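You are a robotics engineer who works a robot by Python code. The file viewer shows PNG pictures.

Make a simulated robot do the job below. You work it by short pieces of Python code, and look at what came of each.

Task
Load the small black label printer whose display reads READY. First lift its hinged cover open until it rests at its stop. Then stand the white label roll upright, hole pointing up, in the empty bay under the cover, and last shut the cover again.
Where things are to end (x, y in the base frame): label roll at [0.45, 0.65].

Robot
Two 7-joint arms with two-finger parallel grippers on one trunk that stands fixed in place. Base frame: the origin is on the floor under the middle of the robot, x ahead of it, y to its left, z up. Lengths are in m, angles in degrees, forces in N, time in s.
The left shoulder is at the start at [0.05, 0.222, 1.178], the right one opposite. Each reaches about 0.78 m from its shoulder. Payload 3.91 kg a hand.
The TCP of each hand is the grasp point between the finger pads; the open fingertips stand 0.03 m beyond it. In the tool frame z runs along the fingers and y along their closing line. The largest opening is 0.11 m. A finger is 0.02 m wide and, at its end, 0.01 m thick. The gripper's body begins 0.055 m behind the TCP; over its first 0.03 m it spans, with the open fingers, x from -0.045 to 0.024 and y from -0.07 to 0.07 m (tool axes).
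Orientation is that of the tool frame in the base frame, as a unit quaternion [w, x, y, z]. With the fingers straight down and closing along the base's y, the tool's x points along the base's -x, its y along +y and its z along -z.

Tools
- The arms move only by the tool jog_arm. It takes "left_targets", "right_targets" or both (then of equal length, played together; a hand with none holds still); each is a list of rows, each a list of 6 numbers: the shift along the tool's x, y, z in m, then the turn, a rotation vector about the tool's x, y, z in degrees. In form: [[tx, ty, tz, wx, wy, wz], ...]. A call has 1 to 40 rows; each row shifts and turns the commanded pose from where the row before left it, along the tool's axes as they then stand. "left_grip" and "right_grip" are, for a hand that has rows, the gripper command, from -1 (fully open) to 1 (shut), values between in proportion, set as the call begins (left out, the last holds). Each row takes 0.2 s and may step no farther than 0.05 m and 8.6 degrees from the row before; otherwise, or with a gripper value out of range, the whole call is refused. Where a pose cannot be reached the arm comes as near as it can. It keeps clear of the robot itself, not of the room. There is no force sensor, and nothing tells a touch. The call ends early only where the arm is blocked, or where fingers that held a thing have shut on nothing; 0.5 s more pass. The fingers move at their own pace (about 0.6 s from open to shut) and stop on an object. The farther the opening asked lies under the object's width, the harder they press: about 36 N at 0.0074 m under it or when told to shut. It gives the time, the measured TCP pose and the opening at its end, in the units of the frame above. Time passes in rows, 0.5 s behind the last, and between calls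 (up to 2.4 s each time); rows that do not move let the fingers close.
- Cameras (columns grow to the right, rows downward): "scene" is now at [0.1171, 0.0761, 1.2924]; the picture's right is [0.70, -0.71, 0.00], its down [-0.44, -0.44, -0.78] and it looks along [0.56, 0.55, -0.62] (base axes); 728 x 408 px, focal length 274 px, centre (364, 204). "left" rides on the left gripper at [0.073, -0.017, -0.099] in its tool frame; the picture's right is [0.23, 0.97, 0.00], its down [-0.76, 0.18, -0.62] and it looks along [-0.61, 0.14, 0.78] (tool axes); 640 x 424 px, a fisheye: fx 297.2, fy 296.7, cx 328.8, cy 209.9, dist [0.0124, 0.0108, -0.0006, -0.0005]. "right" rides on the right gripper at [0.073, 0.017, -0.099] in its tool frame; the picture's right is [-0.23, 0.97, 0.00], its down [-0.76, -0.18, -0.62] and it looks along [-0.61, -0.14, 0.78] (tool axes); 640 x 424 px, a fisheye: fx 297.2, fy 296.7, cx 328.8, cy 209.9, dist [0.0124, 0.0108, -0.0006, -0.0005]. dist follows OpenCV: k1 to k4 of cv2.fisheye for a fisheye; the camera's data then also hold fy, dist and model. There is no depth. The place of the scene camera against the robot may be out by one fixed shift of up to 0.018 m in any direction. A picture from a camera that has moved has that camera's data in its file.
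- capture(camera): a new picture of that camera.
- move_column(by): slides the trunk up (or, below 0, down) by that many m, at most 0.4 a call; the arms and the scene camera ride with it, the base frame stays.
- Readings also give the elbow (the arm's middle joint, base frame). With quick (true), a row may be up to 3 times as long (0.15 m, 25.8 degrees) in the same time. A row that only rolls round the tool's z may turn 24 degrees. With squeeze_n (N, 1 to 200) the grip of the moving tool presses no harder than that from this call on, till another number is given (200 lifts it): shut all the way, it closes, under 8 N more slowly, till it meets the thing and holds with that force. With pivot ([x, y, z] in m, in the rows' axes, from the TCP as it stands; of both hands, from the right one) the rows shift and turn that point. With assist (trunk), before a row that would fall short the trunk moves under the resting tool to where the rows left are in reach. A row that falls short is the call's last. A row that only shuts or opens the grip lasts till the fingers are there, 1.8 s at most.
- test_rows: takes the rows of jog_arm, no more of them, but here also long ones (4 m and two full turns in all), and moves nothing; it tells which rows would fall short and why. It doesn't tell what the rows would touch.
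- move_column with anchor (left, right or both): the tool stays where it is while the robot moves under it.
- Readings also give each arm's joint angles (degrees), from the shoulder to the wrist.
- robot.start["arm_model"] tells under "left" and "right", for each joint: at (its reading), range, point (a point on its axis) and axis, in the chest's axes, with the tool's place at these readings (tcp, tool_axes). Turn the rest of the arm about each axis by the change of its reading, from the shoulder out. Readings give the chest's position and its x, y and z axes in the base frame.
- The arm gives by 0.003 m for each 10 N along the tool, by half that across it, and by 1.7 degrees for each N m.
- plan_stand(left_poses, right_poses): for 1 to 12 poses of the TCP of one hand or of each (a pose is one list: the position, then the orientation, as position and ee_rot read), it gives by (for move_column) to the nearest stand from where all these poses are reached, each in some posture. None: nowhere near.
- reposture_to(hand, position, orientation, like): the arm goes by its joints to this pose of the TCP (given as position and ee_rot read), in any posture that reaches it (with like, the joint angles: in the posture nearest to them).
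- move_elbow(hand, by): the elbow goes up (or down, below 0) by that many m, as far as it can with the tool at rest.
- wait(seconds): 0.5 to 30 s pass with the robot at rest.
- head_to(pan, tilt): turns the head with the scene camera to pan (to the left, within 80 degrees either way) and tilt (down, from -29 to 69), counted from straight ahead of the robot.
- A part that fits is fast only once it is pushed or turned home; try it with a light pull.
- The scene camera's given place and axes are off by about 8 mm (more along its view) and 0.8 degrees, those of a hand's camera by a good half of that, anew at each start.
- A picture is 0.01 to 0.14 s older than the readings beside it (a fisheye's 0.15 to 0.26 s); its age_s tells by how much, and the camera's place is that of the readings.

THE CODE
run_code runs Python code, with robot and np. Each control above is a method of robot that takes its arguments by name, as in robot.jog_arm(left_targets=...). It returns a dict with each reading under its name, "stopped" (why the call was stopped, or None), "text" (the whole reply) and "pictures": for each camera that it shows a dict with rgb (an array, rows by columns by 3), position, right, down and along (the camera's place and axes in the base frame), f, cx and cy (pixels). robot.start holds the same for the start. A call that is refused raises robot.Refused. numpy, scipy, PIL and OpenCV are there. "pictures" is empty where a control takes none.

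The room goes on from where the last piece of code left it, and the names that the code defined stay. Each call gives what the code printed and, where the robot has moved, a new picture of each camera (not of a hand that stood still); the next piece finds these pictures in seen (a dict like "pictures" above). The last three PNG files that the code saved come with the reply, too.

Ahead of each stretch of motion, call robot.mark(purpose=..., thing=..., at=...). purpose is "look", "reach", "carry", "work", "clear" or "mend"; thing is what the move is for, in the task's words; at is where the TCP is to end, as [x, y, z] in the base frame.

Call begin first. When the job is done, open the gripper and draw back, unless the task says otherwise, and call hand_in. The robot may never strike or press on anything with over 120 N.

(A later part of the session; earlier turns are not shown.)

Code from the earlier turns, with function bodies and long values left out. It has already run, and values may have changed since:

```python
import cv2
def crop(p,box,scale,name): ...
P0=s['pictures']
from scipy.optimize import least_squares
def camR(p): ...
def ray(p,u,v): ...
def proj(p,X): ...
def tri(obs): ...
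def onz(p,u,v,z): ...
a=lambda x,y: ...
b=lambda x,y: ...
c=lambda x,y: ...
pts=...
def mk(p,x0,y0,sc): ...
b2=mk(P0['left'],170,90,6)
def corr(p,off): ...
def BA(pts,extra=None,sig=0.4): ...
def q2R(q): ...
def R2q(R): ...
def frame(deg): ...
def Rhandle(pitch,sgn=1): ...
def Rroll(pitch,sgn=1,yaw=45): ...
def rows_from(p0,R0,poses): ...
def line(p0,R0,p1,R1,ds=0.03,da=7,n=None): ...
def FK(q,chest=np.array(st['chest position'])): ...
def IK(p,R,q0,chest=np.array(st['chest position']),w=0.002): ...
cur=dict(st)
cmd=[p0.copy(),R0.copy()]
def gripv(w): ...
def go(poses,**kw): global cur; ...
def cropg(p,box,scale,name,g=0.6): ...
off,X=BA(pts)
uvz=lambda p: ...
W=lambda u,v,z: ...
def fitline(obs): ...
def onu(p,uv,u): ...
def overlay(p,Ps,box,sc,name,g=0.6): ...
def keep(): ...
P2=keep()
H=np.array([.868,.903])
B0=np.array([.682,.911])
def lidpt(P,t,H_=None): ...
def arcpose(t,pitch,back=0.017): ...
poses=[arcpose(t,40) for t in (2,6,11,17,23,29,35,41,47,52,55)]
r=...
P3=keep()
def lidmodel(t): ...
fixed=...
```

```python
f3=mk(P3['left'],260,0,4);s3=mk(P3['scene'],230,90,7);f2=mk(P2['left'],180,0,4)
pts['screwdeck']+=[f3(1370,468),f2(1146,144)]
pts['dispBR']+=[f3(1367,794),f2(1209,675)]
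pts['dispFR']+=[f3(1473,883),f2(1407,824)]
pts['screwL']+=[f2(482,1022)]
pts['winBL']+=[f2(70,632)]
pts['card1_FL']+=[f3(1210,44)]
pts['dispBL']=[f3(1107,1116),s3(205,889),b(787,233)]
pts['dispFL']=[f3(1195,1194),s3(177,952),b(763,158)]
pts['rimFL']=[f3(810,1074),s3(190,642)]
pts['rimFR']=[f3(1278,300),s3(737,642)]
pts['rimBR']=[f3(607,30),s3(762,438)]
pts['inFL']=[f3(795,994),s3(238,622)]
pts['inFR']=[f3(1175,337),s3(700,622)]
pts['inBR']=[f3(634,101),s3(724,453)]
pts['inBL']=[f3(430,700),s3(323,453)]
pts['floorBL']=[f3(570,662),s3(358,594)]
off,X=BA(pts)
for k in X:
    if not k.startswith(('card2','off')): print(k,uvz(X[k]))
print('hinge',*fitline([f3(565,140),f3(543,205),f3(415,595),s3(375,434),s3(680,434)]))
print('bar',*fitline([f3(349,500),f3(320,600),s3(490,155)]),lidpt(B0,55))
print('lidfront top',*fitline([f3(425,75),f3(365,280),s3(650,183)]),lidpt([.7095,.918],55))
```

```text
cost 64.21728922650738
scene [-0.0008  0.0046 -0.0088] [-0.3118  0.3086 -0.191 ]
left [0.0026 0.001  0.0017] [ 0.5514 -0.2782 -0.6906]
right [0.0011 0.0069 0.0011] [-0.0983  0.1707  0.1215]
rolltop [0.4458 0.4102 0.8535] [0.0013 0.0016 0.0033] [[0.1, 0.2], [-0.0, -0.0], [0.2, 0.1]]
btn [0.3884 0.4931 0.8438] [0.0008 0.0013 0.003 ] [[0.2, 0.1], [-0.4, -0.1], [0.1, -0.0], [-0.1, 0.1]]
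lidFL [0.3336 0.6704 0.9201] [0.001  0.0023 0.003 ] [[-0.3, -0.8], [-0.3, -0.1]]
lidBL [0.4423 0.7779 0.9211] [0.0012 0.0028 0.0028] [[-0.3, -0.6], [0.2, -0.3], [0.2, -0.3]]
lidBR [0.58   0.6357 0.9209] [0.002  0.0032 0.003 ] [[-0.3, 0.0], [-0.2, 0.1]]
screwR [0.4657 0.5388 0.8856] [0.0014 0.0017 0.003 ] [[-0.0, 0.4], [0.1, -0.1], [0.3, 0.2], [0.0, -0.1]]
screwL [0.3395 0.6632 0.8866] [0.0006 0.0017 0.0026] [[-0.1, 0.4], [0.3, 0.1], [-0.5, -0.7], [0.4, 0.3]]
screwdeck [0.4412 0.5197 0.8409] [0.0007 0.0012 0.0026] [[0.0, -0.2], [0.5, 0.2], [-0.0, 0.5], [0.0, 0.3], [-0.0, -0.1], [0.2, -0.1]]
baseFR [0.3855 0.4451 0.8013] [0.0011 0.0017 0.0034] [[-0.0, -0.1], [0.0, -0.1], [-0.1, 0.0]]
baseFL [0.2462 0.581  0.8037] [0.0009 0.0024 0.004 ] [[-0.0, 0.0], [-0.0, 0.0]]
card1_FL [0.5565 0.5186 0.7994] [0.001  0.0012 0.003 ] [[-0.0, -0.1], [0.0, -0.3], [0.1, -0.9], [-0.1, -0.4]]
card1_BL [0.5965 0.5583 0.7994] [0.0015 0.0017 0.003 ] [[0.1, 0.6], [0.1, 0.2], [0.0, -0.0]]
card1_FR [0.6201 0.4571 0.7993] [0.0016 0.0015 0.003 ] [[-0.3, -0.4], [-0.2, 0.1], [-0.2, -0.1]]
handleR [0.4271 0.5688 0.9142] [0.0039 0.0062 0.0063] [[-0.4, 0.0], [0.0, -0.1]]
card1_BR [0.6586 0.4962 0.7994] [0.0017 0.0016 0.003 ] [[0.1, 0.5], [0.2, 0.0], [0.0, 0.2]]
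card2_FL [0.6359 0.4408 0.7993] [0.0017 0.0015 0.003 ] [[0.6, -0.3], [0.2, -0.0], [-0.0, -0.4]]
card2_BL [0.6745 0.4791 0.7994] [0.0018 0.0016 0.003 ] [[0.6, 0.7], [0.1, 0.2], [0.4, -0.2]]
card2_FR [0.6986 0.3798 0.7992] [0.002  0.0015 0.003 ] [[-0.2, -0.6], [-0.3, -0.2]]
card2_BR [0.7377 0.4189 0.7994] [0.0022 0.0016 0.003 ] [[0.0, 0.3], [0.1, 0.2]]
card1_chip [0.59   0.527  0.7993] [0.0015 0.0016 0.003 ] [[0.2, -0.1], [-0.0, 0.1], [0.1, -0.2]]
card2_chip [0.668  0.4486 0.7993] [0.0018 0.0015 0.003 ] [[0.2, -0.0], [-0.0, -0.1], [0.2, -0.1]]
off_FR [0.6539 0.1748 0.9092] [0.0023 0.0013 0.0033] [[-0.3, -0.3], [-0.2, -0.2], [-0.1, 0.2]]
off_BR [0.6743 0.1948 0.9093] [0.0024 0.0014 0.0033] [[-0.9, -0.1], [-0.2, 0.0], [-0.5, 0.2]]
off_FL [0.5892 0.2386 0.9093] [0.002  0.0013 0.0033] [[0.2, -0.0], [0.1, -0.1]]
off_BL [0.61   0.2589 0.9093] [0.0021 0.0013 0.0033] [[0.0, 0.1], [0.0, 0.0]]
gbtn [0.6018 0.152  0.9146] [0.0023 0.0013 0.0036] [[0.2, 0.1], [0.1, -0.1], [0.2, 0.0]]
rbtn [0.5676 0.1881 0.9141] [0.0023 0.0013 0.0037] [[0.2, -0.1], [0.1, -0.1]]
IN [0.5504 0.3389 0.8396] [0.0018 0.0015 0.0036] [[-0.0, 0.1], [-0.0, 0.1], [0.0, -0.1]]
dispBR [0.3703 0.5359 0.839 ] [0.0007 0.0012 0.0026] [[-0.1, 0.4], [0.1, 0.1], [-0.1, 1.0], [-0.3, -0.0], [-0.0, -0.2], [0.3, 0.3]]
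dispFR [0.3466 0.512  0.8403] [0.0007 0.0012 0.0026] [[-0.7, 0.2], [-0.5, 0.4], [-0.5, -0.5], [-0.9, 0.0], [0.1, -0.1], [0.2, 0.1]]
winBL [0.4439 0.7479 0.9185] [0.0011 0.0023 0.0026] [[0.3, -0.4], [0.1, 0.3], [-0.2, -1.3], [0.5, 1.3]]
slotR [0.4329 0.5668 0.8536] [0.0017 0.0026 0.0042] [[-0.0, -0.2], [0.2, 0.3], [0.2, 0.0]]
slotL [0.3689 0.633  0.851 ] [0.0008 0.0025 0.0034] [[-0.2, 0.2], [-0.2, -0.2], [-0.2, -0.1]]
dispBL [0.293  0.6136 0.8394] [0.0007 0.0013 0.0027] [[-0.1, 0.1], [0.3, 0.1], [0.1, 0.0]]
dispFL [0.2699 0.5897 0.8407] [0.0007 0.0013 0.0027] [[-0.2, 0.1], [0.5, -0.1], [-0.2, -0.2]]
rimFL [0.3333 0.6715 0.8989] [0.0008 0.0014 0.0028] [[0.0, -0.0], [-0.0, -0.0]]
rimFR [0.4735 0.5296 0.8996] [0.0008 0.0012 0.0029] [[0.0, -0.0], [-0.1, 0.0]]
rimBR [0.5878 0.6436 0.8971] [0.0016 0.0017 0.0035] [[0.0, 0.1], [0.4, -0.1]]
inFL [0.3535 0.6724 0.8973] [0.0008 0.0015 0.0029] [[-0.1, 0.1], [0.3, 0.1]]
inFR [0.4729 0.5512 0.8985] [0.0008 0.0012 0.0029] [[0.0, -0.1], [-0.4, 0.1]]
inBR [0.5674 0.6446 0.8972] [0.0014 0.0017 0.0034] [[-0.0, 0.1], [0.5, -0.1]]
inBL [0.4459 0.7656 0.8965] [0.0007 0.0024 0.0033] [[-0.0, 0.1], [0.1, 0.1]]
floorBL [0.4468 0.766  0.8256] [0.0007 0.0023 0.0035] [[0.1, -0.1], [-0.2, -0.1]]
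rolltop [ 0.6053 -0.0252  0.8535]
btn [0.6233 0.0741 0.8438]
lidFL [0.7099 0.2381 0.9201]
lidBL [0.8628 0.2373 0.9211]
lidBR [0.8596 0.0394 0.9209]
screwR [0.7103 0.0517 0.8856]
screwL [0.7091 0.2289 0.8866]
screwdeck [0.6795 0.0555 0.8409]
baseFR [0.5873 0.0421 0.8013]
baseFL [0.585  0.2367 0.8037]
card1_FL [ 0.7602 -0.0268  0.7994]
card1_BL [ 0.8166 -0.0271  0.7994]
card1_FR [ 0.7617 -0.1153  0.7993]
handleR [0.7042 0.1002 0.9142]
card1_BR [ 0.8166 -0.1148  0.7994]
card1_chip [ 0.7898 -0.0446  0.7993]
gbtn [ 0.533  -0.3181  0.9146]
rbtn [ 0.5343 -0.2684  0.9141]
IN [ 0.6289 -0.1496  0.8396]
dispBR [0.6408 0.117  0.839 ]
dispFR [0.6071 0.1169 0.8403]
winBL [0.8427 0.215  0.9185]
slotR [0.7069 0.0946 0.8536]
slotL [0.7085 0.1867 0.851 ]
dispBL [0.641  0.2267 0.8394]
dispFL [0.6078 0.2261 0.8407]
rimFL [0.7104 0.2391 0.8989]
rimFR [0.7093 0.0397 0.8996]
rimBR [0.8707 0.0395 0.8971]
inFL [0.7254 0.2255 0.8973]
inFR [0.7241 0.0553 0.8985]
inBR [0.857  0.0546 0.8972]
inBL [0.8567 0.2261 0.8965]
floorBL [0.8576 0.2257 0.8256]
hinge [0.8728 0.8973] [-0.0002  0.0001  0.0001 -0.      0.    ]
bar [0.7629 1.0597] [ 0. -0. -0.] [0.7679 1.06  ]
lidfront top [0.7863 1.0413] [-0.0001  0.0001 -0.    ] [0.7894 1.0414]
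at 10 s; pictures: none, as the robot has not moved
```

```python
H=np.array([.869,.902])
pit=lambda t:40-7*(t-55)/50
poses=[arcpose(t,pit(t)) for t in (58,63,69,75,81,87,92,96,100,103,105)]
print(robot.test_rows(left_targets=rows_from(*cmd,poses+[arcpose(t,pit(t)) for t in (108,111,114,117)]))['text'])
robot.mark(purpose='work',thing='hinged cover of the label printer',at=poses[-1][0].tolist())
r=go(poses,left_grip=1,squeeze_n=5)
```

```text
left hand would fall short: row 15 (row 15: the arm is stretched; short by 0.007 m and 0.0 degrees; no clear posture reaches the last pose from here; with assist the robot looks for a place from which the rows are in reach)
time: 12.3
left_position: [0.5447, 0.7404, 1.0902]
left_ee_rot: [-0.438, 0.812, -0.341, 0.182]
left_width: 0.0098
left_joint angles: [63.1, 58.7, -21.1, 42.9, -148.4, 52.4, -74.3]
left_elbow: [0.203, 0.4715, 1.1206]
right_position: [0.34, 0.0176, 1.2223]
right_ee_rot: [0.0, 0.0, 1.0, 0.001]
right_width: 0.1101
right_joint angles: [117.5, 9.9, -76.2, 89.7, -61.7, 106.8, -92.6]
right_elbow: [0.3109, -0.2523, 1.3222]
left joints allow a turn about the tool's z of: [110.0, -250.0]
trunk travel left (down, up): [-0.42, 0.062]
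chest position: [-0.0002, 0.0005, 1.1784]
chest axes: [[1.0, 0.0, 0.0006], [0.0, 1.0, 0.0007], [-0.0006, -0.0007, 1.0]]
head pan, tilt: [44.6, 38.5]
err [-0.0018 -0.0027  0.0006] [-0.3892  0.2887  0.4043]
at 12 s; pictures: scene, left
```

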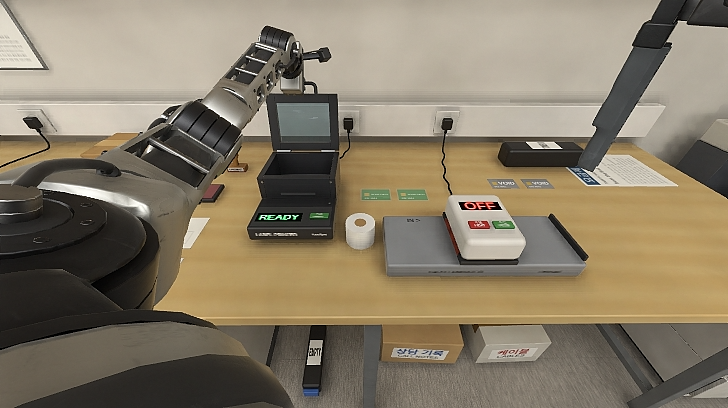

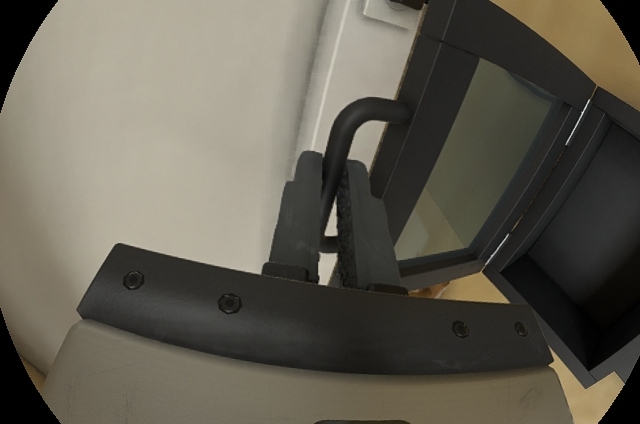

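```python
P4=keep()
fixed=[X[k] for k in ('screwL','screwR','screwdeck','dispBR','dispFR','dispBL','dispFL','btn','rimFL','rimFR','rimBR','inFL','inBL','inBR','inFR','baseFR','baseFL','rolltop','card1_FL')]
overlay(P4['left'],lidmodel(105)+fixed,(260,0,640,400),3,'a.png',0.5)
overlay(P4['scene'],lidmodel(105)+fixed,(230,70,400,260),7,'b.png',0.5)
```

```text
at 12 s; pictures: a.png, b.png
```

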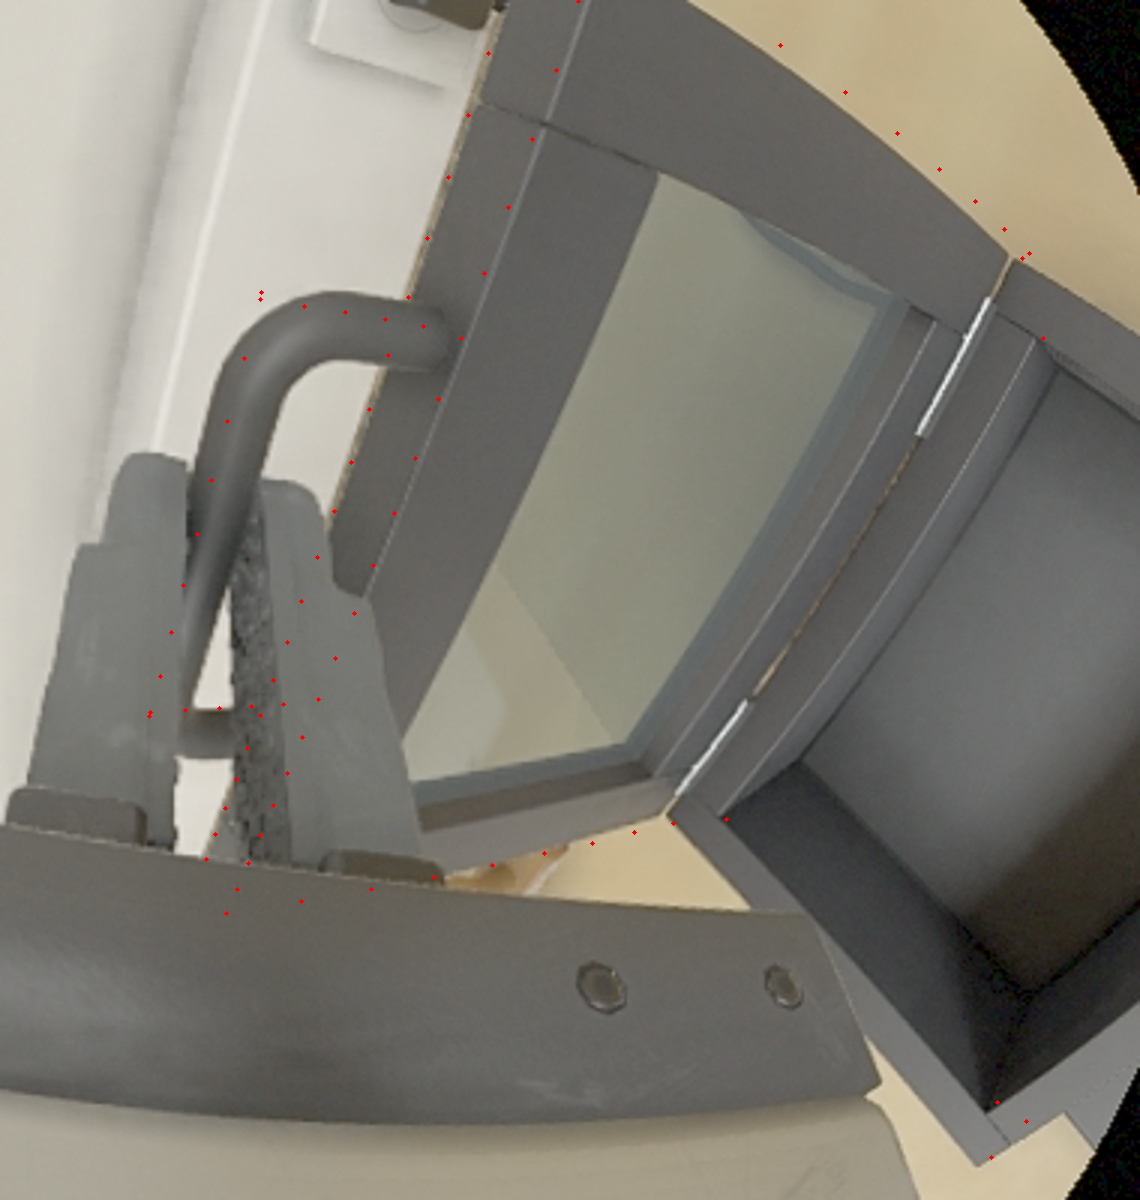

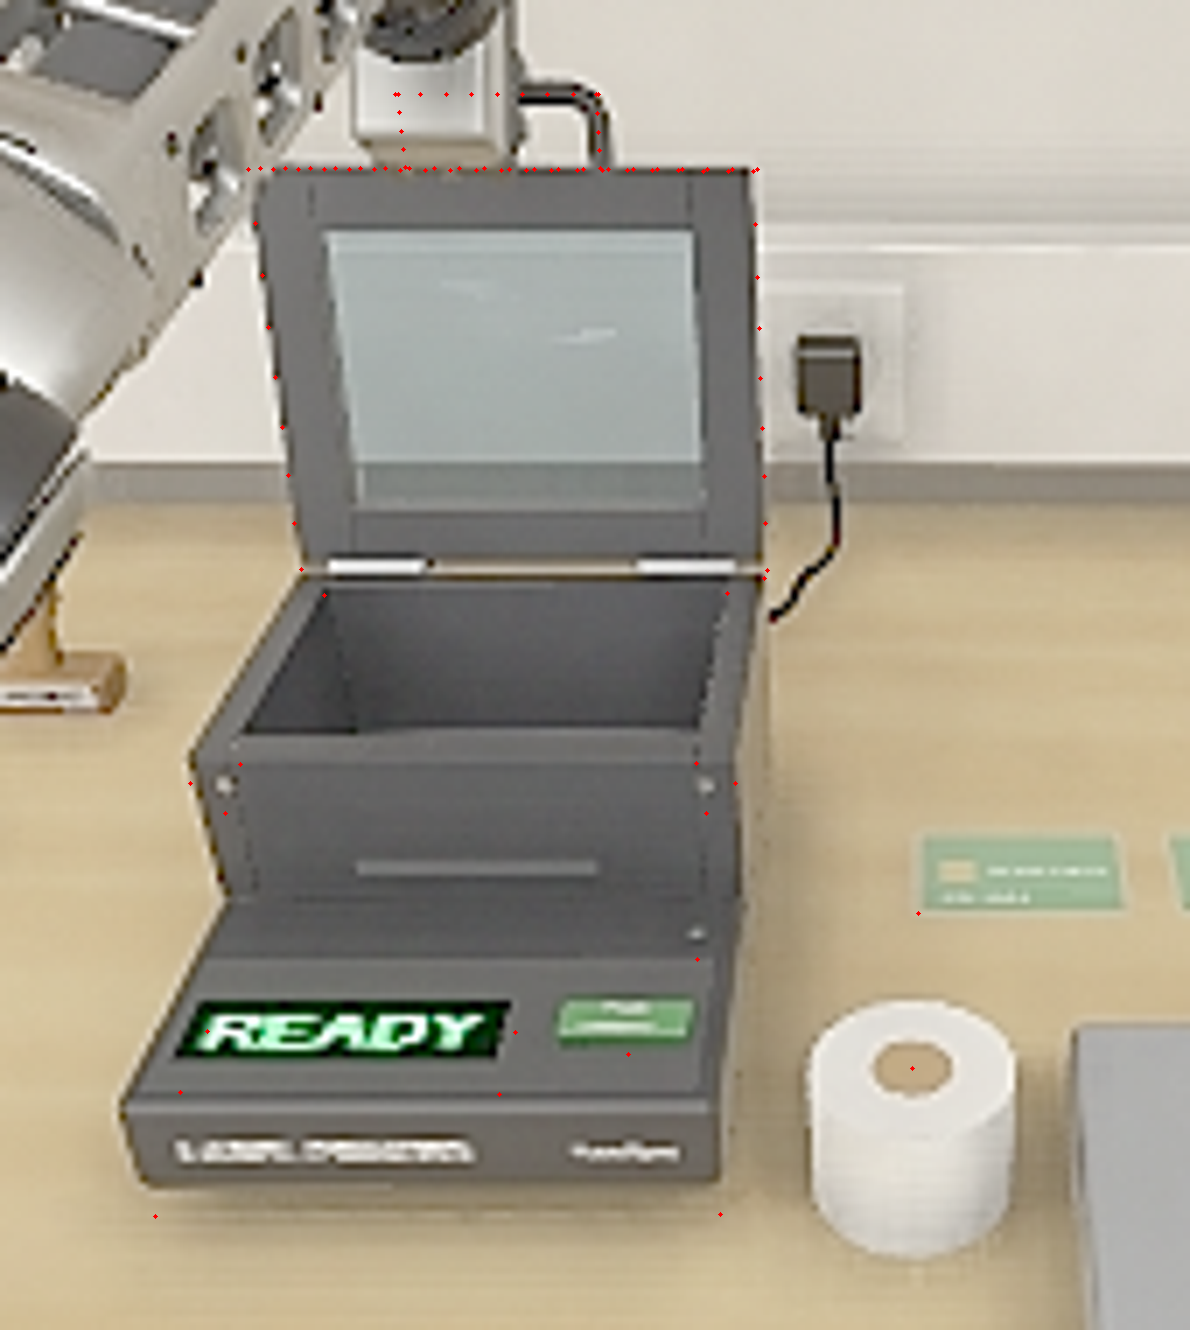

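```python
s4=mk(P4['scene'],230,70,7);f4=mk(P4['left'],260,0,3)
ob={'screwL':[s4(225,785)],'screwR':[s4(705,785)],'screwdeck':[s4(697,933)],'dispBR':[s4(512,1001)],'dispFR':[s4(496,1057)],'dispFL':[s4(173,1057)],'dispBL':[s4(200,1001)],'baseFR':[s4(719,1181)],'baseFL':[s4(146,1185)],
'rimFL':[s4(190,757),f4(978,1165)],'rimBR':[f4(1015,258)],'inFL':[f4(987,1112),s4(242,734)],'inBL':[f4(721,815)],'inBR':[f4(1036,337)]}
piv=np.array([.868,.80])
def mv(P,x):
    q=uvz(P);w=lidpt(q[[0,2]],x[0],piv);return W(w[0]+x[1],q[1]+x[2],w[1])
def f(x): return np.concatenate([proj(corr(p,off),mv(X[k],x))[0]-uv for k in ob for p,uv in ob[k]])
s_=least_squares(f,[2,0,0],x_scale=[1,.01,.01]);print(s_.x,np.round(s_.fun,1))
bn,_=fitline([f4(243,420),f4(226,490),s4(545,93)]);print('bar now',bn)
pm=np.array(cur['left_position']);Rm=q2R(cur['left_ee_rot']);print('nominal',uvz(pm+.017*Rm[:,2]),'cmd',lidpt(B0,105))
print('bar after',lidpt(bn,-s_.x[0],piv)-bn, [(t,lidpt(B0,t)) for t in (98,100,102)])
```

```text
[ 3.5105 -0.0033  0.    ] [-0.6  0.5 -0.   0.6 -0.3  0.4 -0.3  0.4 -0.5  0.5 -0.6  0.3 -0.3  0.2
 -0.4  0.7 -0.8  0.2 -0.5  0.   0.5  1.7 -0.3 -1.4 -0.2  0.2 -0.7  1.
 -0.3 -0.2 -0.6 -1.4]
bar now [0.92   1.0826]
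nominal [0.9229 0.1383 1.0808] cmd [0.9261 1.0803]
bar after [-0.0174  0.0027] [(98, array([0.9039, 1.0859])), (100, array([0.9103, 1.0846])), (102, array([0.9167, 1.083 ]))]
at 12 s; pictures: none, as the robot has not moved
```

```python
poses=[arcpose(t,33) for t in (104,102.8,101.6,100.6,100,99.6)]
robot.mark(purpose='mend',thing='hinged cover of the label printer',at=poses[-1][0].tolist())
r=go(poses)
```

```text
time: 13.6
left_position: [0.5345, 0.7308, 1.0924]
left_ee_rot: [-0.44, 0.811, -0.341, 0.179]
left_width: 0.0098
left_joint angles: [56.6, 62.1, -19.9, 52.1, -147.3, 55.6, -68.9]
left_elbow: [0.1826, 0.48, 1.115]
right_position: [0.3414, 0.0174, 1.2222]
right_ee_rot: [0.0, 0.0, 1.0, 0.0]
right_width: 0.1101
right_joint angles: [117.5, 9.9, -76.2, 89.6, -61.7, 106.9, -92.6]
right_elbow: [0.3092, -0.2552, 1.3215]
left joints allow a turn about the tool's z of: [110.0, -250.0]
trunk travel left (down, up): [-0.42, 0.062]
chest position: [0.0002, -0.0008, 1.1776]
chest axes: [[1.0, 0.0, -0.0003], [0.0, 1.0, 0.0], [0.0003, 0.0, 1.0]]
head pan, tilt: [44.6, 38.5]
err [ 0.0001 -0.0002 -0.0017] [-0.2683 -0.0465  0.6365]
at 14 s; pictures: scene, left
```

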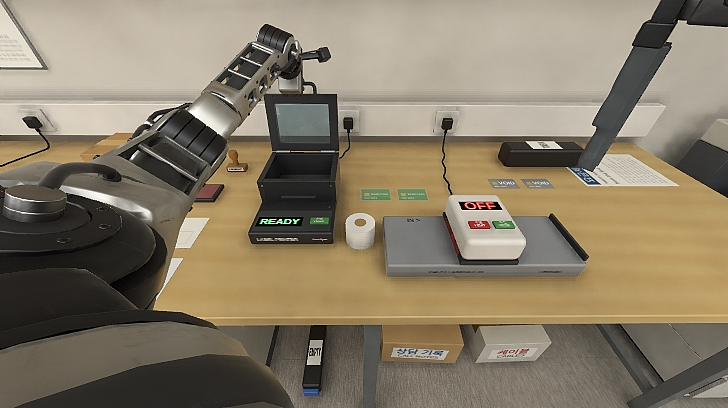

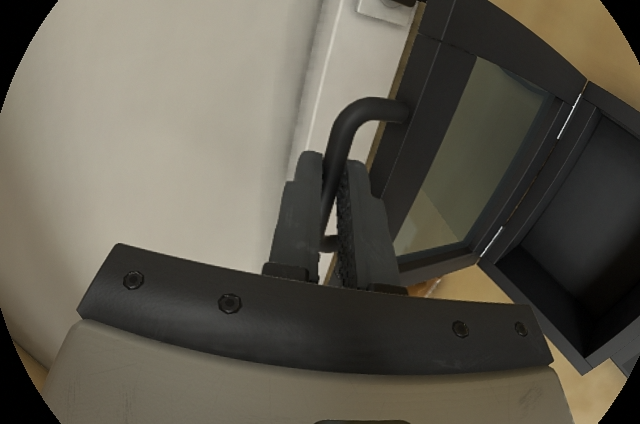

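```python
P5=keep()
overlay(P5['left'],lidmodel(99.6)+fixed,(260,0,640,400),3,'a.png',0.5)
overlay(P5['scene'],lidmodel(99.6)+fixed,(230,70,400,260),7,'b.png',0.5)
```

```text
at 14 s; pictures: a.png, b.png
```

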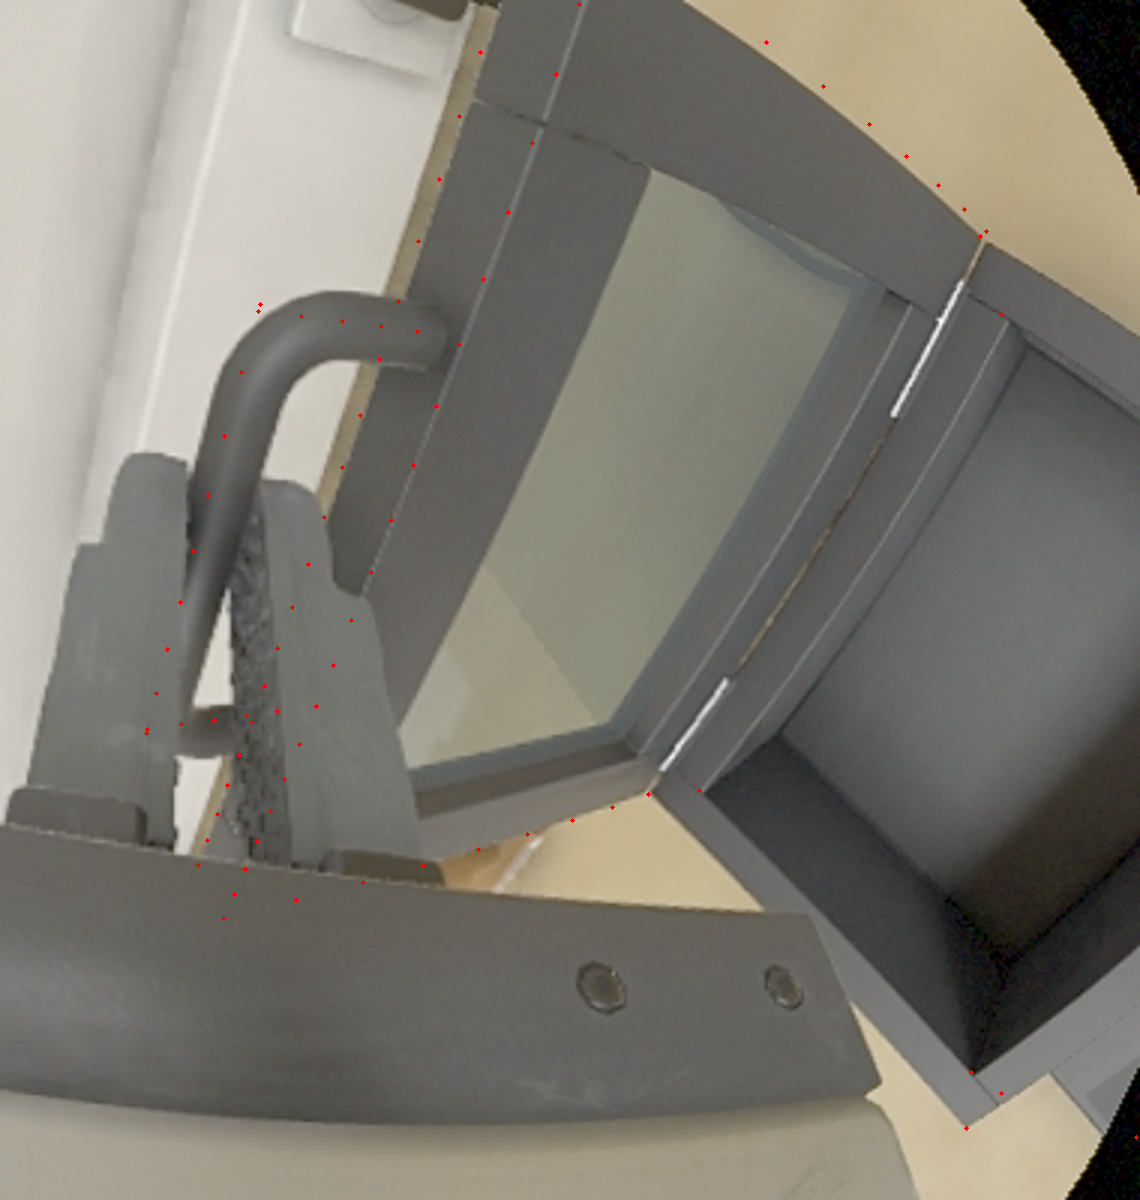

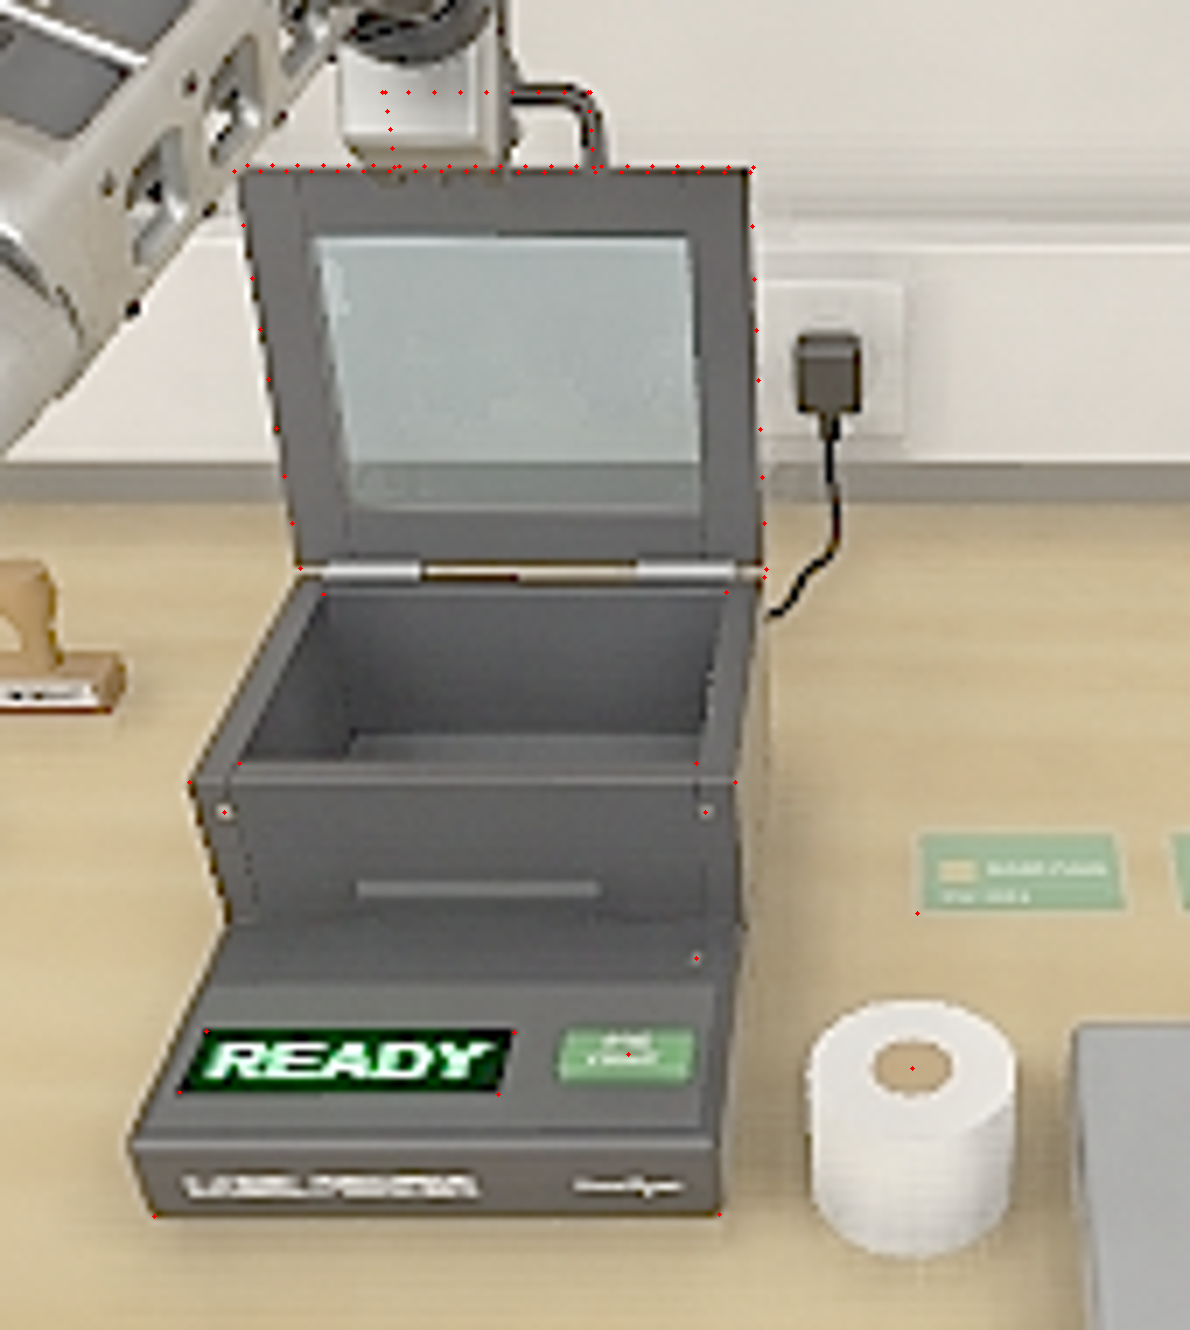

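```python
for o in (b2(1036,340),b2(1268,335),b2(1150,444),b2(1150,238),b2(1153,342)): print(uvz(onz(corr(o[0],off),*o[1],.8535)))
print('roll bottom front',uvz(onz(corr(P0['left'],off),*b2(1138,172)[1],.80)),uvz(onz(corr(P0['scene'],off),*a(914,836)[1],.80)))
print('lam',uvz(onz(corr(P0['left'],off),*b2(1050,492)[1],.84)),uvz(onz(corr(P0['left'],off),*b2(795,78)[1],.80)))
openpose=(cmd[0].copy(),cmd[1].copy())
roll=X['rolltop'].copy()
Rr=Rroll(72,-1)
gr=np.array([roll[0],roll[1],.837])-0.016*Rr[:,2]
prer=gr-0.085*Rr[:,2]
def bez(Ps,n,ease=True):
    from math import comb
    tt=np.linspace(0,1,400);m=len(Ps)-1
    C=sum(np.outer(comb(m,i)*tt**i*(1-tt)**(m-i),Ps[i]) for i in range(m+1))
    s=np.r_[0,np.cumsum(np.linalg.norm(np.diff(C,axis=0),axis=1))];s/=s[-1]
    k=np.arange(1,n+1)/n
    if ease: k=0.5*k+0.5*(3*k**2-2*k**3)
    return [np.array([np.interp(x,s,C[:,j]) for j in range(3)]) for x in k]
Ro=cmd[1]
out=[(cmd[0]-k*Ro[:,2],Ro) for k in (.012,.035)]
n=13
Rs=[R for _,R in line(out[-1][0],Ro,prer,Rr,n=n)]
toroll=list(zip(bez([out[-1][0],out[-1][0]-0.09*Ro[:,2],prer-0.1*Rr[:,2],prer],n),Rs))
pl=gr+(np.array([.452,.651,0])-[roll[0],roll[1],0])+[0,0,.027]
test=out+toroll+line(prer,Rr,gr,Rr,.045)+line(gr,Rr,gr+[0,0,.13],Rr,.05)+line(gr+[0,0,.13],Rr,pl+[0,0,.103],Rr,.05)+line(pl+[0,0,.103],Rr,pl,Rr,.04)
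print(len(test),robot.test_rows(left_targets=rows_from(*cmd,test))['text'])
rw=np.array(rows_from(*cmd,out+toroll));print(np.linalg.norm(rw[:,:3],axis=1),np.linalg.norm(rw[:,3:],axis=1))
for p,R in toroll: print(uvz(p))
```

```text
[ 0.587  -0.0551  0.8535]
[0.6209 0.0067 0.8535]
[ 0.6364 -0.0425  0.8535]
[ 0.5749 -0.0094  0.8535]
[ 0.6055 -0.0249  0.8535]
roll bottom front [ 0.5744 -0.0083  0.8   ] [ 0.5691 -0.0256  0.8   ]
lam [ 0.6428 -0.0818  0.84  ] [ 0.4912 -0.0843  0.8   ]
28 every row is in reach
[0.012  0.023  0.0197 0.0261 0.0314 0.0354 0.0383 0.0401 0.0406 0.0401
 0.0383 0.0354 0.0313 0.0261 0.0197] [0.     0.     7.4152 7.4152 7.4152 7.4152 7.4152 7.4152 7.4152 7.4152
 7.4152 7.4152 7.4152 7.4152 7.4152]
[0.8474 0.1367 1.1208]
[0.8225 0.1294 1.1237]
[0.7935 0.1178 1.121 ]
[0.7622 0.1029 1.1135]
[0.7299 0.0859 1.102 ]
[0.6976 0.0675 1.0869]
[0.6664 0.0486 1.069 ]
[0.6375 0.0299 1.0485]
[0.612  0.0123 1.026 ]
[ 0.5912 -0.0033  1.0019]
[ 0.5771 -0.0156  0.9768]
[ 0.5715 -0.0231  0.9525]
[ 0.5741 -0.0252  0.9331]
at 14 s; pictures: scene
```

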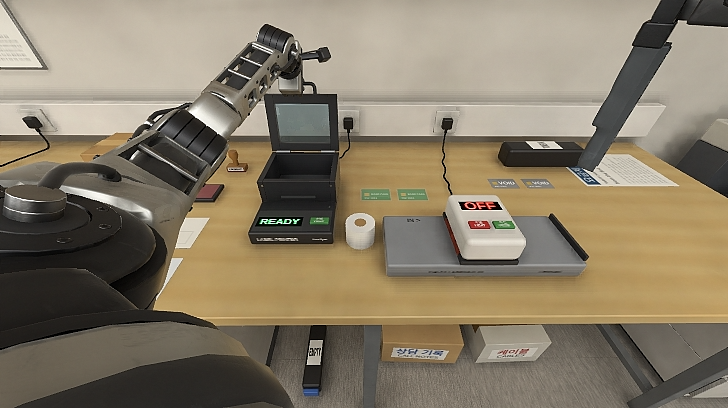

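```python
gr=np.array([roll[0],roll[1],.841])-0.016*Rr[:,2]
prer=gr-0.07*Rr[:,2]
toroll=list(zip(bez([out[-1][0],out[-1][0]-0.07*Ro[:,2],prer-0.1*Rr[:,2],prer],n),Rs))
robot.mark(purpose='clear',thing='hinged cover of the label printer',at=out[-1][0].tolist())
r=go([tuple(cmd)],left_grip=gripv(0.021),squeeze_n=20)
assert r['left_width']>0.017
r=go(out)
robot.mark(purpose='reach',thing='white label roll',at=prer.tolist())
r=go(toroll,left_grip=gripv(0.082))
```

```text
time: 14.5
left_position: [0.5336, 0.7313, 1.0937]
left_ee_rot: [-0.44, 0.813, -0.335, 0.184]
left_width: 0.0209
left_joint angles: [56.4, 62.2, -19.6, 52.2, -147.2, 55.5, -68.3]
left_elbow: [0.1826, 0.48, 1.115]
right_position: [0.3411, 0.0173, 1.2222]
right_ee_rot: [0.0, 0.0, 1.0, 0.0]
right_width: 0.1101
right_joint angles: [117.5, 9.9, -76.2, 89.7, -61.7, 106.8, -92.6]
right_elbow: [0.31, -0.2547, 1.3221]
left joints allow a turn about the tool's z of: [110.0, -250.0]
trunk travel left (down, up): [-0.42, 0.062]
chest position: [-0.0001, -0.0008, 1.1776]
chest axes: [[1.0, 0.0, 0.0], [0.0, 1.0, 0.0], [0.0, 0.0, 1.0]]
head pan, tilt: [44.6, 38.5]
err [-0.0008  0.0003 -0.0004] [-0.0511  0.0737 -0.2515]
time: 15.3
left_position: [0.5148, 0.7118, 1.1124]
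left_ee_rot: [-0.44, 0.813, -0.335, 0.184]
left_width: 0.0209
left_joint angles: [48.7, 68.1, -17.2, 65.0, -144.5, 61.0, -61.6]
left_elbow: [0.1519, 0.4951, 1.1148]
right_position: [0.3414, 0.0173, 1.2222]
right_ee_rot: [0.0, 0.0, 1.0, 0.0]
right_width: 0.1101
right_joint angles: [117.5, 9.9, -76.2, 89.6, -61.7, 106.9, -92.6]
right_elbow: [0.31, -0.2547, 1.3221]
left joints allow a turn about the tool's z of: [120.0, -250.0]
trunk travel left (down, up): [-0.42, 0.062]
chest position: [0.0001, -0.0008, 1.1776]
chest axes: [[1.0, 0.0, -0.0002], [0.0, 1.0, 0.0], [0.0002, 0.0, 1.0]]
head pan, tilt: [44.6, 38.5]
err [ 0.0011  0.0015 -0.0008] [-0.0511  0.0737 -0.2515]
time: 18.4
left_position: [0.4268, 0.3912, 0.922]
left_ee_rot: [-0.057, 0.912, 0.38, 0.144]
left_width: 0.0819
left_joint angles: [26.3, 61.2, -25.4, 110.2, -130.4, 97.0, 73.1]
left_elbow: [0.1341, 0.4809, 1.0499]
right_position: [0.3411, 0.0173, 1.2223]
right_ee_rot: [0.0, 0.0, 1.0, 0.0]
right_width: 0.1101
right_joint angles: [117.5, 9.9, -76.2, 89.6, -61.7, 106.9, -92.6]
right_elbow: [0.31, -0.2547, 1.3221]
left joints allow a turn about the tool's z of: [250.0, -120.0]
trunk travel left (down, up): [-0.42, 0.062]
chest position: [-0.0001, -0.0008, 1.1775]
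chest axes: [[1.0, 0.0, 0.0], [0.0, 1.0, 0.0], [0.0, 0.0, 1.0]]
head pan, tilt: [44.6, 38.5]
err [-0.0002 -0.0003 -0.0008] [-0.2397 -0.1847 -0.2778]
at 18 s; pictures: scene, left
```

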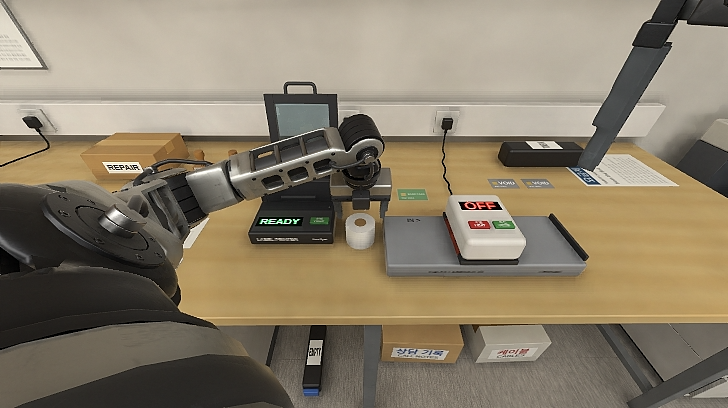

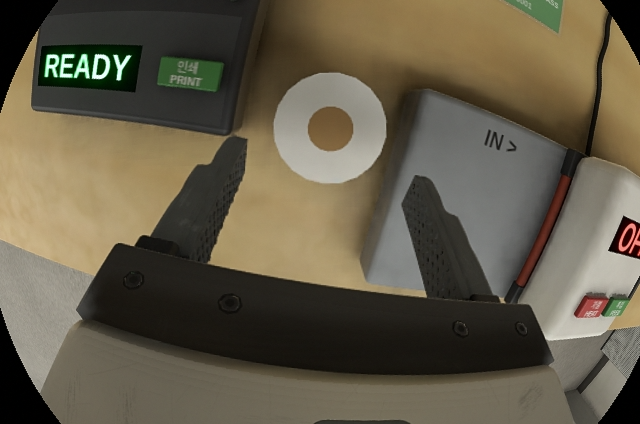

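```python
P6=keep()
im=P6['left']['rgb'].astype(int)
from scipy import ndimage as ni
m=(im[...,2]>130)&(im[...,0]-im[...,2]<35);lab,_=ni.label(m);m=ni.binary_fill_holes(lab==lab[90,330])
cn=cv2.findContours(m.astype(np.uint8),cv2.RETR_EXTERNAL,cv2.CHAIN_APPROX_NONE)[0][0][:,0]
Lc=corr(P6['left'],off)
Q=np.array([onz(Lc,u,v,.854)[:2] for u,v in cn])
s_=least_squares(lambda x:np.linalg.norm(Q-x[:2],axis=1)-x[2],[.445,.41,.035]);print(s_.x,roll)
overlay(P6['left'],fixed+[X['IN'],X['card1_FR'],X['card2_FR'],X['rbtn'],X['off_FL']],(0,0,640,424),2,'a.png',0.8)
overlay(P6['scene'],lidmodel(100)+fixed,(230,70,420,260),6,'b.png',0.6)
```

```text
[0.2759 0.4167 0.2043] [0.4458 0.4102 0.8535]
at 18 s; pictures: a.png, b.png
```

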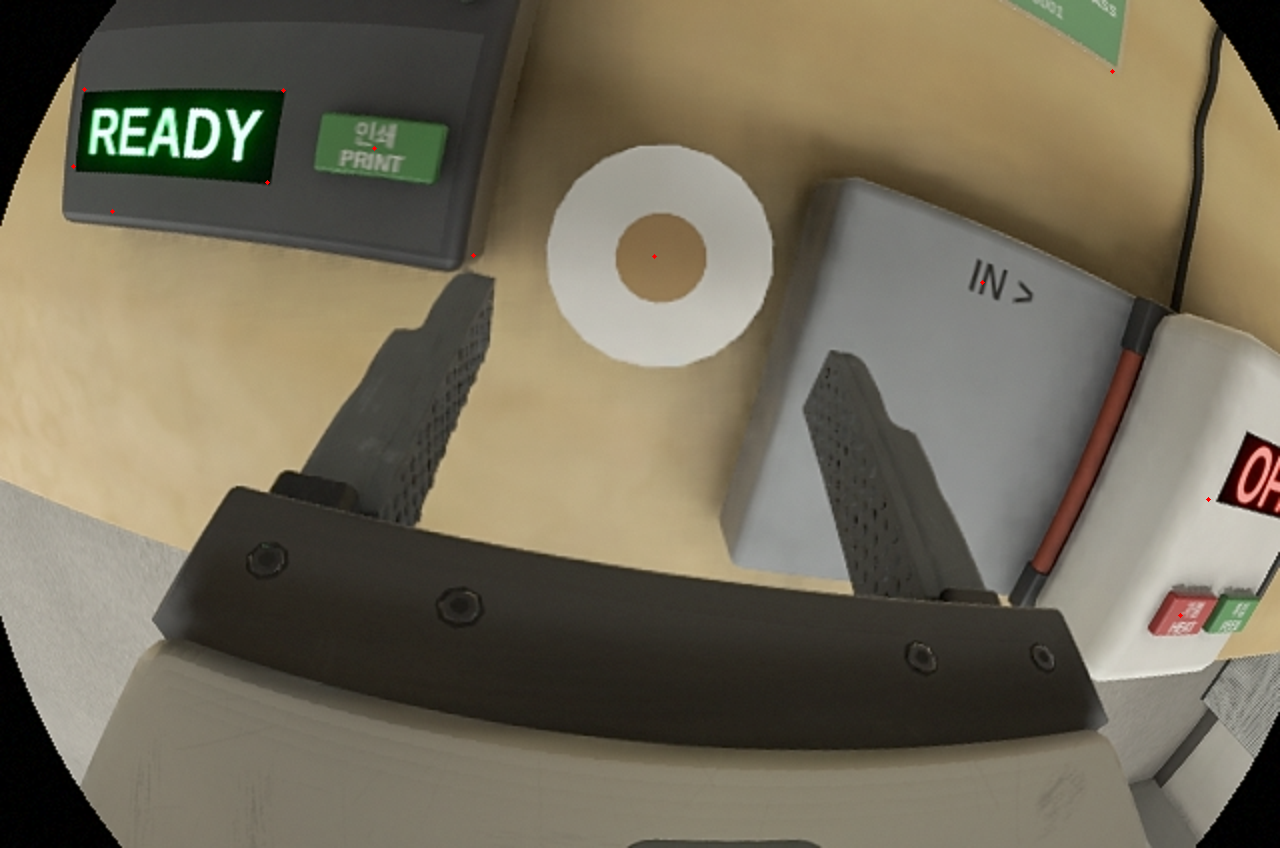

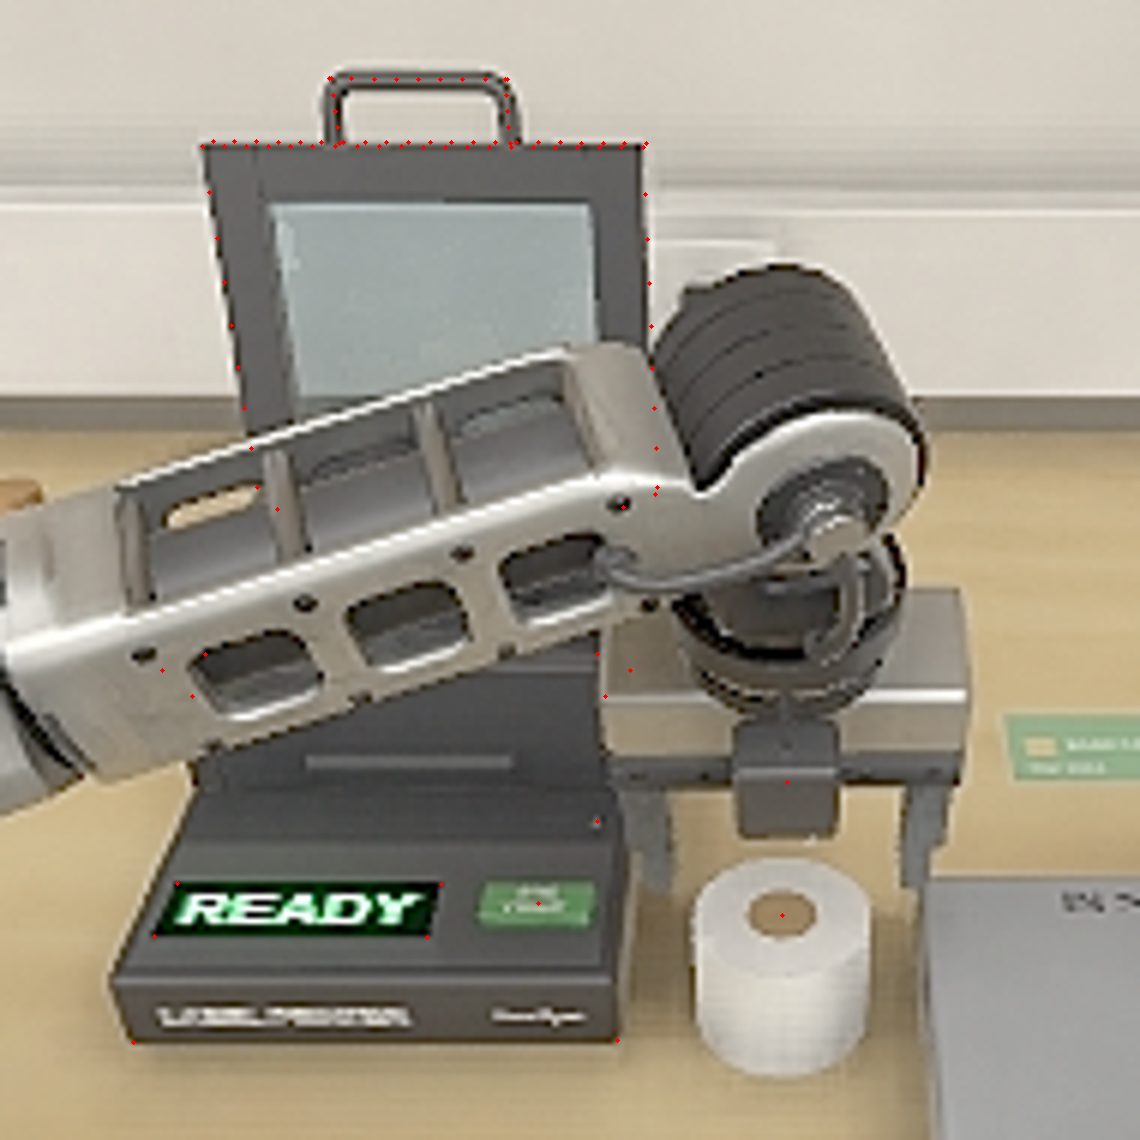

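```python
rc=onz(Lc,330,128.3,.854);print(rc)
roll[:2]=(roll[:2]+rc[:2])/2
gr=np.array([roll[0],roll[1],.841])-0.016*Rr[:,2]
robot.mark(purpose='reach',thing='white label roll',at=gr.tolist())
r=go([(gr-k*Rr[:,2],Rr) for k in (.052,.03,.011,0)])
assert r['stopped'] is None and np.linalg.norm(np.array(r['left_position'])-gr)<0.003
r=go([tuple(cmd)],left_grip=1,squeeze_n=18)
```

```text
[0.4472 0.409  0.854 ]
time: 19.6
left_position: [0.4434, 0.406, 0.8566]
left_ee_rot: [-0.059, 0.912, 0.38, 0.143]
left_width: 0.0819
left_joint angles: [23.3, 57.5, -29.3, 100.5, -136.2, 86.8, 69.6]
left_elbow: [0.1345, 0.4685, 1.0262]
right_position: [0.3412, 0.0173, 1.2223]
right_ee_rot: [0.0, 0.0, 1.0, 0.0]
right_width: 0.1101
right_joint angles: [117.5, 9.9, -76.2, 89.6, -61.7, 106.9, -92.6]
right_elbow: [0.31, -0.2547, 1.3221]
left joints allow a turn about the tool's z of: [250.0, -130.0]
trunk travel left (down, up): [-0.42, 0.062]
chest position: [-0.0001, -0.0008, 1.1774]
chest axes: [[1.0, 0.0, 0.0], [0.0, 1.0, 0.0], [0.0, 0.0, 1.0]]
head pan, tilt: [44.6, 38.5]
err [ 0.0004 -0.0001  0.0004] [ 0.0127 -0.2026 -0.2378]
time: 20.5
left_position: [0.4434, 0.4062, 0.8568]
left_ee_rot: [-0.058, 0.912, 0.38, 0.142]
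left_width: 0.0692
left_joint angles: [23.3, 57.5, -29.3, 100.5, -136.2, 86.8, 69.6]
left_elbow: [0.1306, 0.4683, 1.0303]
right_position: [0.3412, 0.0173, 1.2222]
right_ee_rot: [0.0, 0.0, 1.0, 0.0]
right_width: 0.1101
right_joint angles: [117.5, 9.9, -76.2, 89.6, -61.7, 106.9, -92.6]
right_elbow: [0.31, -0.2547, 1.3221]
left joints allow a turn about the tool's z of: [250.0, -130.0]
trunk travel left (down, up): [-0.42, 0.062]
chest position: [-0.0001, -0.0008, 1.1774]
chest axes: [[1.0, 0.0, -0.0001], [0.0, 1.0, 0.0], [0.0001, 0.0, 1.0]]
head pan, tilt: [44.6, 38.5]
err [0.0004 0.0001 0.0006] [-0.0485 -0.3506 -0.2475]
at 21 s; pictures: scene, left
```

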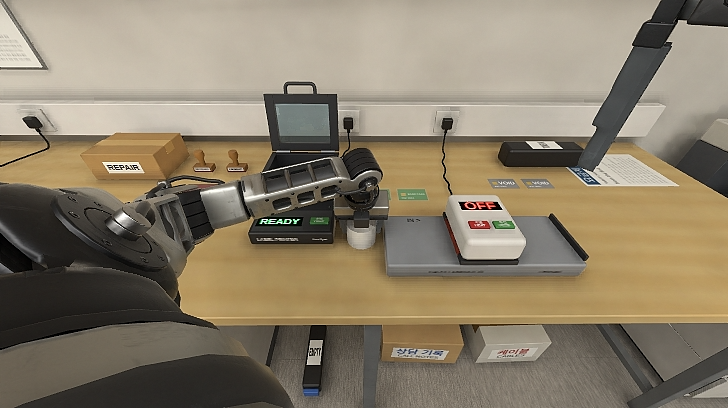

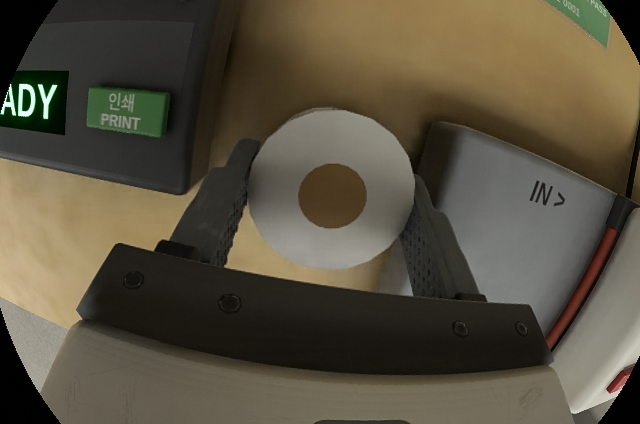

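```python
P7=keep()
tgt=np.array([.451,.651,0])
over=gr+(tgt-[roll[0],roll[1],0])+[0,0,.115]
path=bez([gr,gr+[0,0,.12],gr+[0,0,.17],over+[0,0,.05],over],13)
for p in path: print(uvz(p-gr+[roll[0],roll[1],.80]))
poses=[(p,Rr) for p in path]
t=robot.test_rows(left_targets=rows_from(*cmd,poses+line(over,Rr,over-[0,0,.092],Rr)))['text'];print(t)
assert t.startswith('every')
robot.mark(purpose='carry',thing='white label roll',at=over.tolist())
r=go(poses)
```

```text
[ 0.6054 -0.0261  0.8167]
[ 0.6058 -0.0257  0.8388]
[ 0.6078 -0.0238  0.8652]
[ 0.6139 -0.0179  0.8937]
[ 0.6277 -0.0046  0.9195]
[0.6485 0.0154 0.9368]
[0.6722 0.0382 0.9462]
[0.6963 0.0615 0.9499]
[0.7196 0.084  0.9495]
[0.741  0.1045 0.9459]
[0.7594 0.1223 0.9392]
[0.7734 0.1358 0.929 ]
[0.7792 0.1414 0.915 ]
every row is in reach
time: 23.6
left_position: [0.4462, 0.6468, 0.9694]
left_ee_rot: [-0.059, 0.912, 0.38, 0.143]
left_width: 0.0691
left_joint angles: [42.4, 68.2, -21.9, 61.5, -122.8, 84.9, 25.6]
left_elbow: [0.1428, 0.4951, 1.1047]
right_position: [0.3412, 0.0174, 1.2223]
right_ee_rot: [0.0, 0.0, 1.0, 0.0]
right_width: 0.1101
right_joint angles: [117.5, 9.9, -76.2, 89.6, -61.7, 106.9, -92.6]
right_elbow: [0.31, -0.2547, 1.3221]
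left joints allow a turn about the tool's z of: [200.0, -160.0]
trunk travel left (down, up): [-0.42, 0.062]
chest position: [-0.0001, -0.0007, 1.1774]
chest axes: [[1.0, 0.0, 0.0], [0.0, 1.0, -0.0001], [0.0, 0.0001, 1.0]]
head pan, tilt: [44.6, 38.5]
err [-0.0013 -0.0007 -0.0018] [ 0.0127 -0.2026 -0.2378]
at 24 s; pictures: scene, left
```

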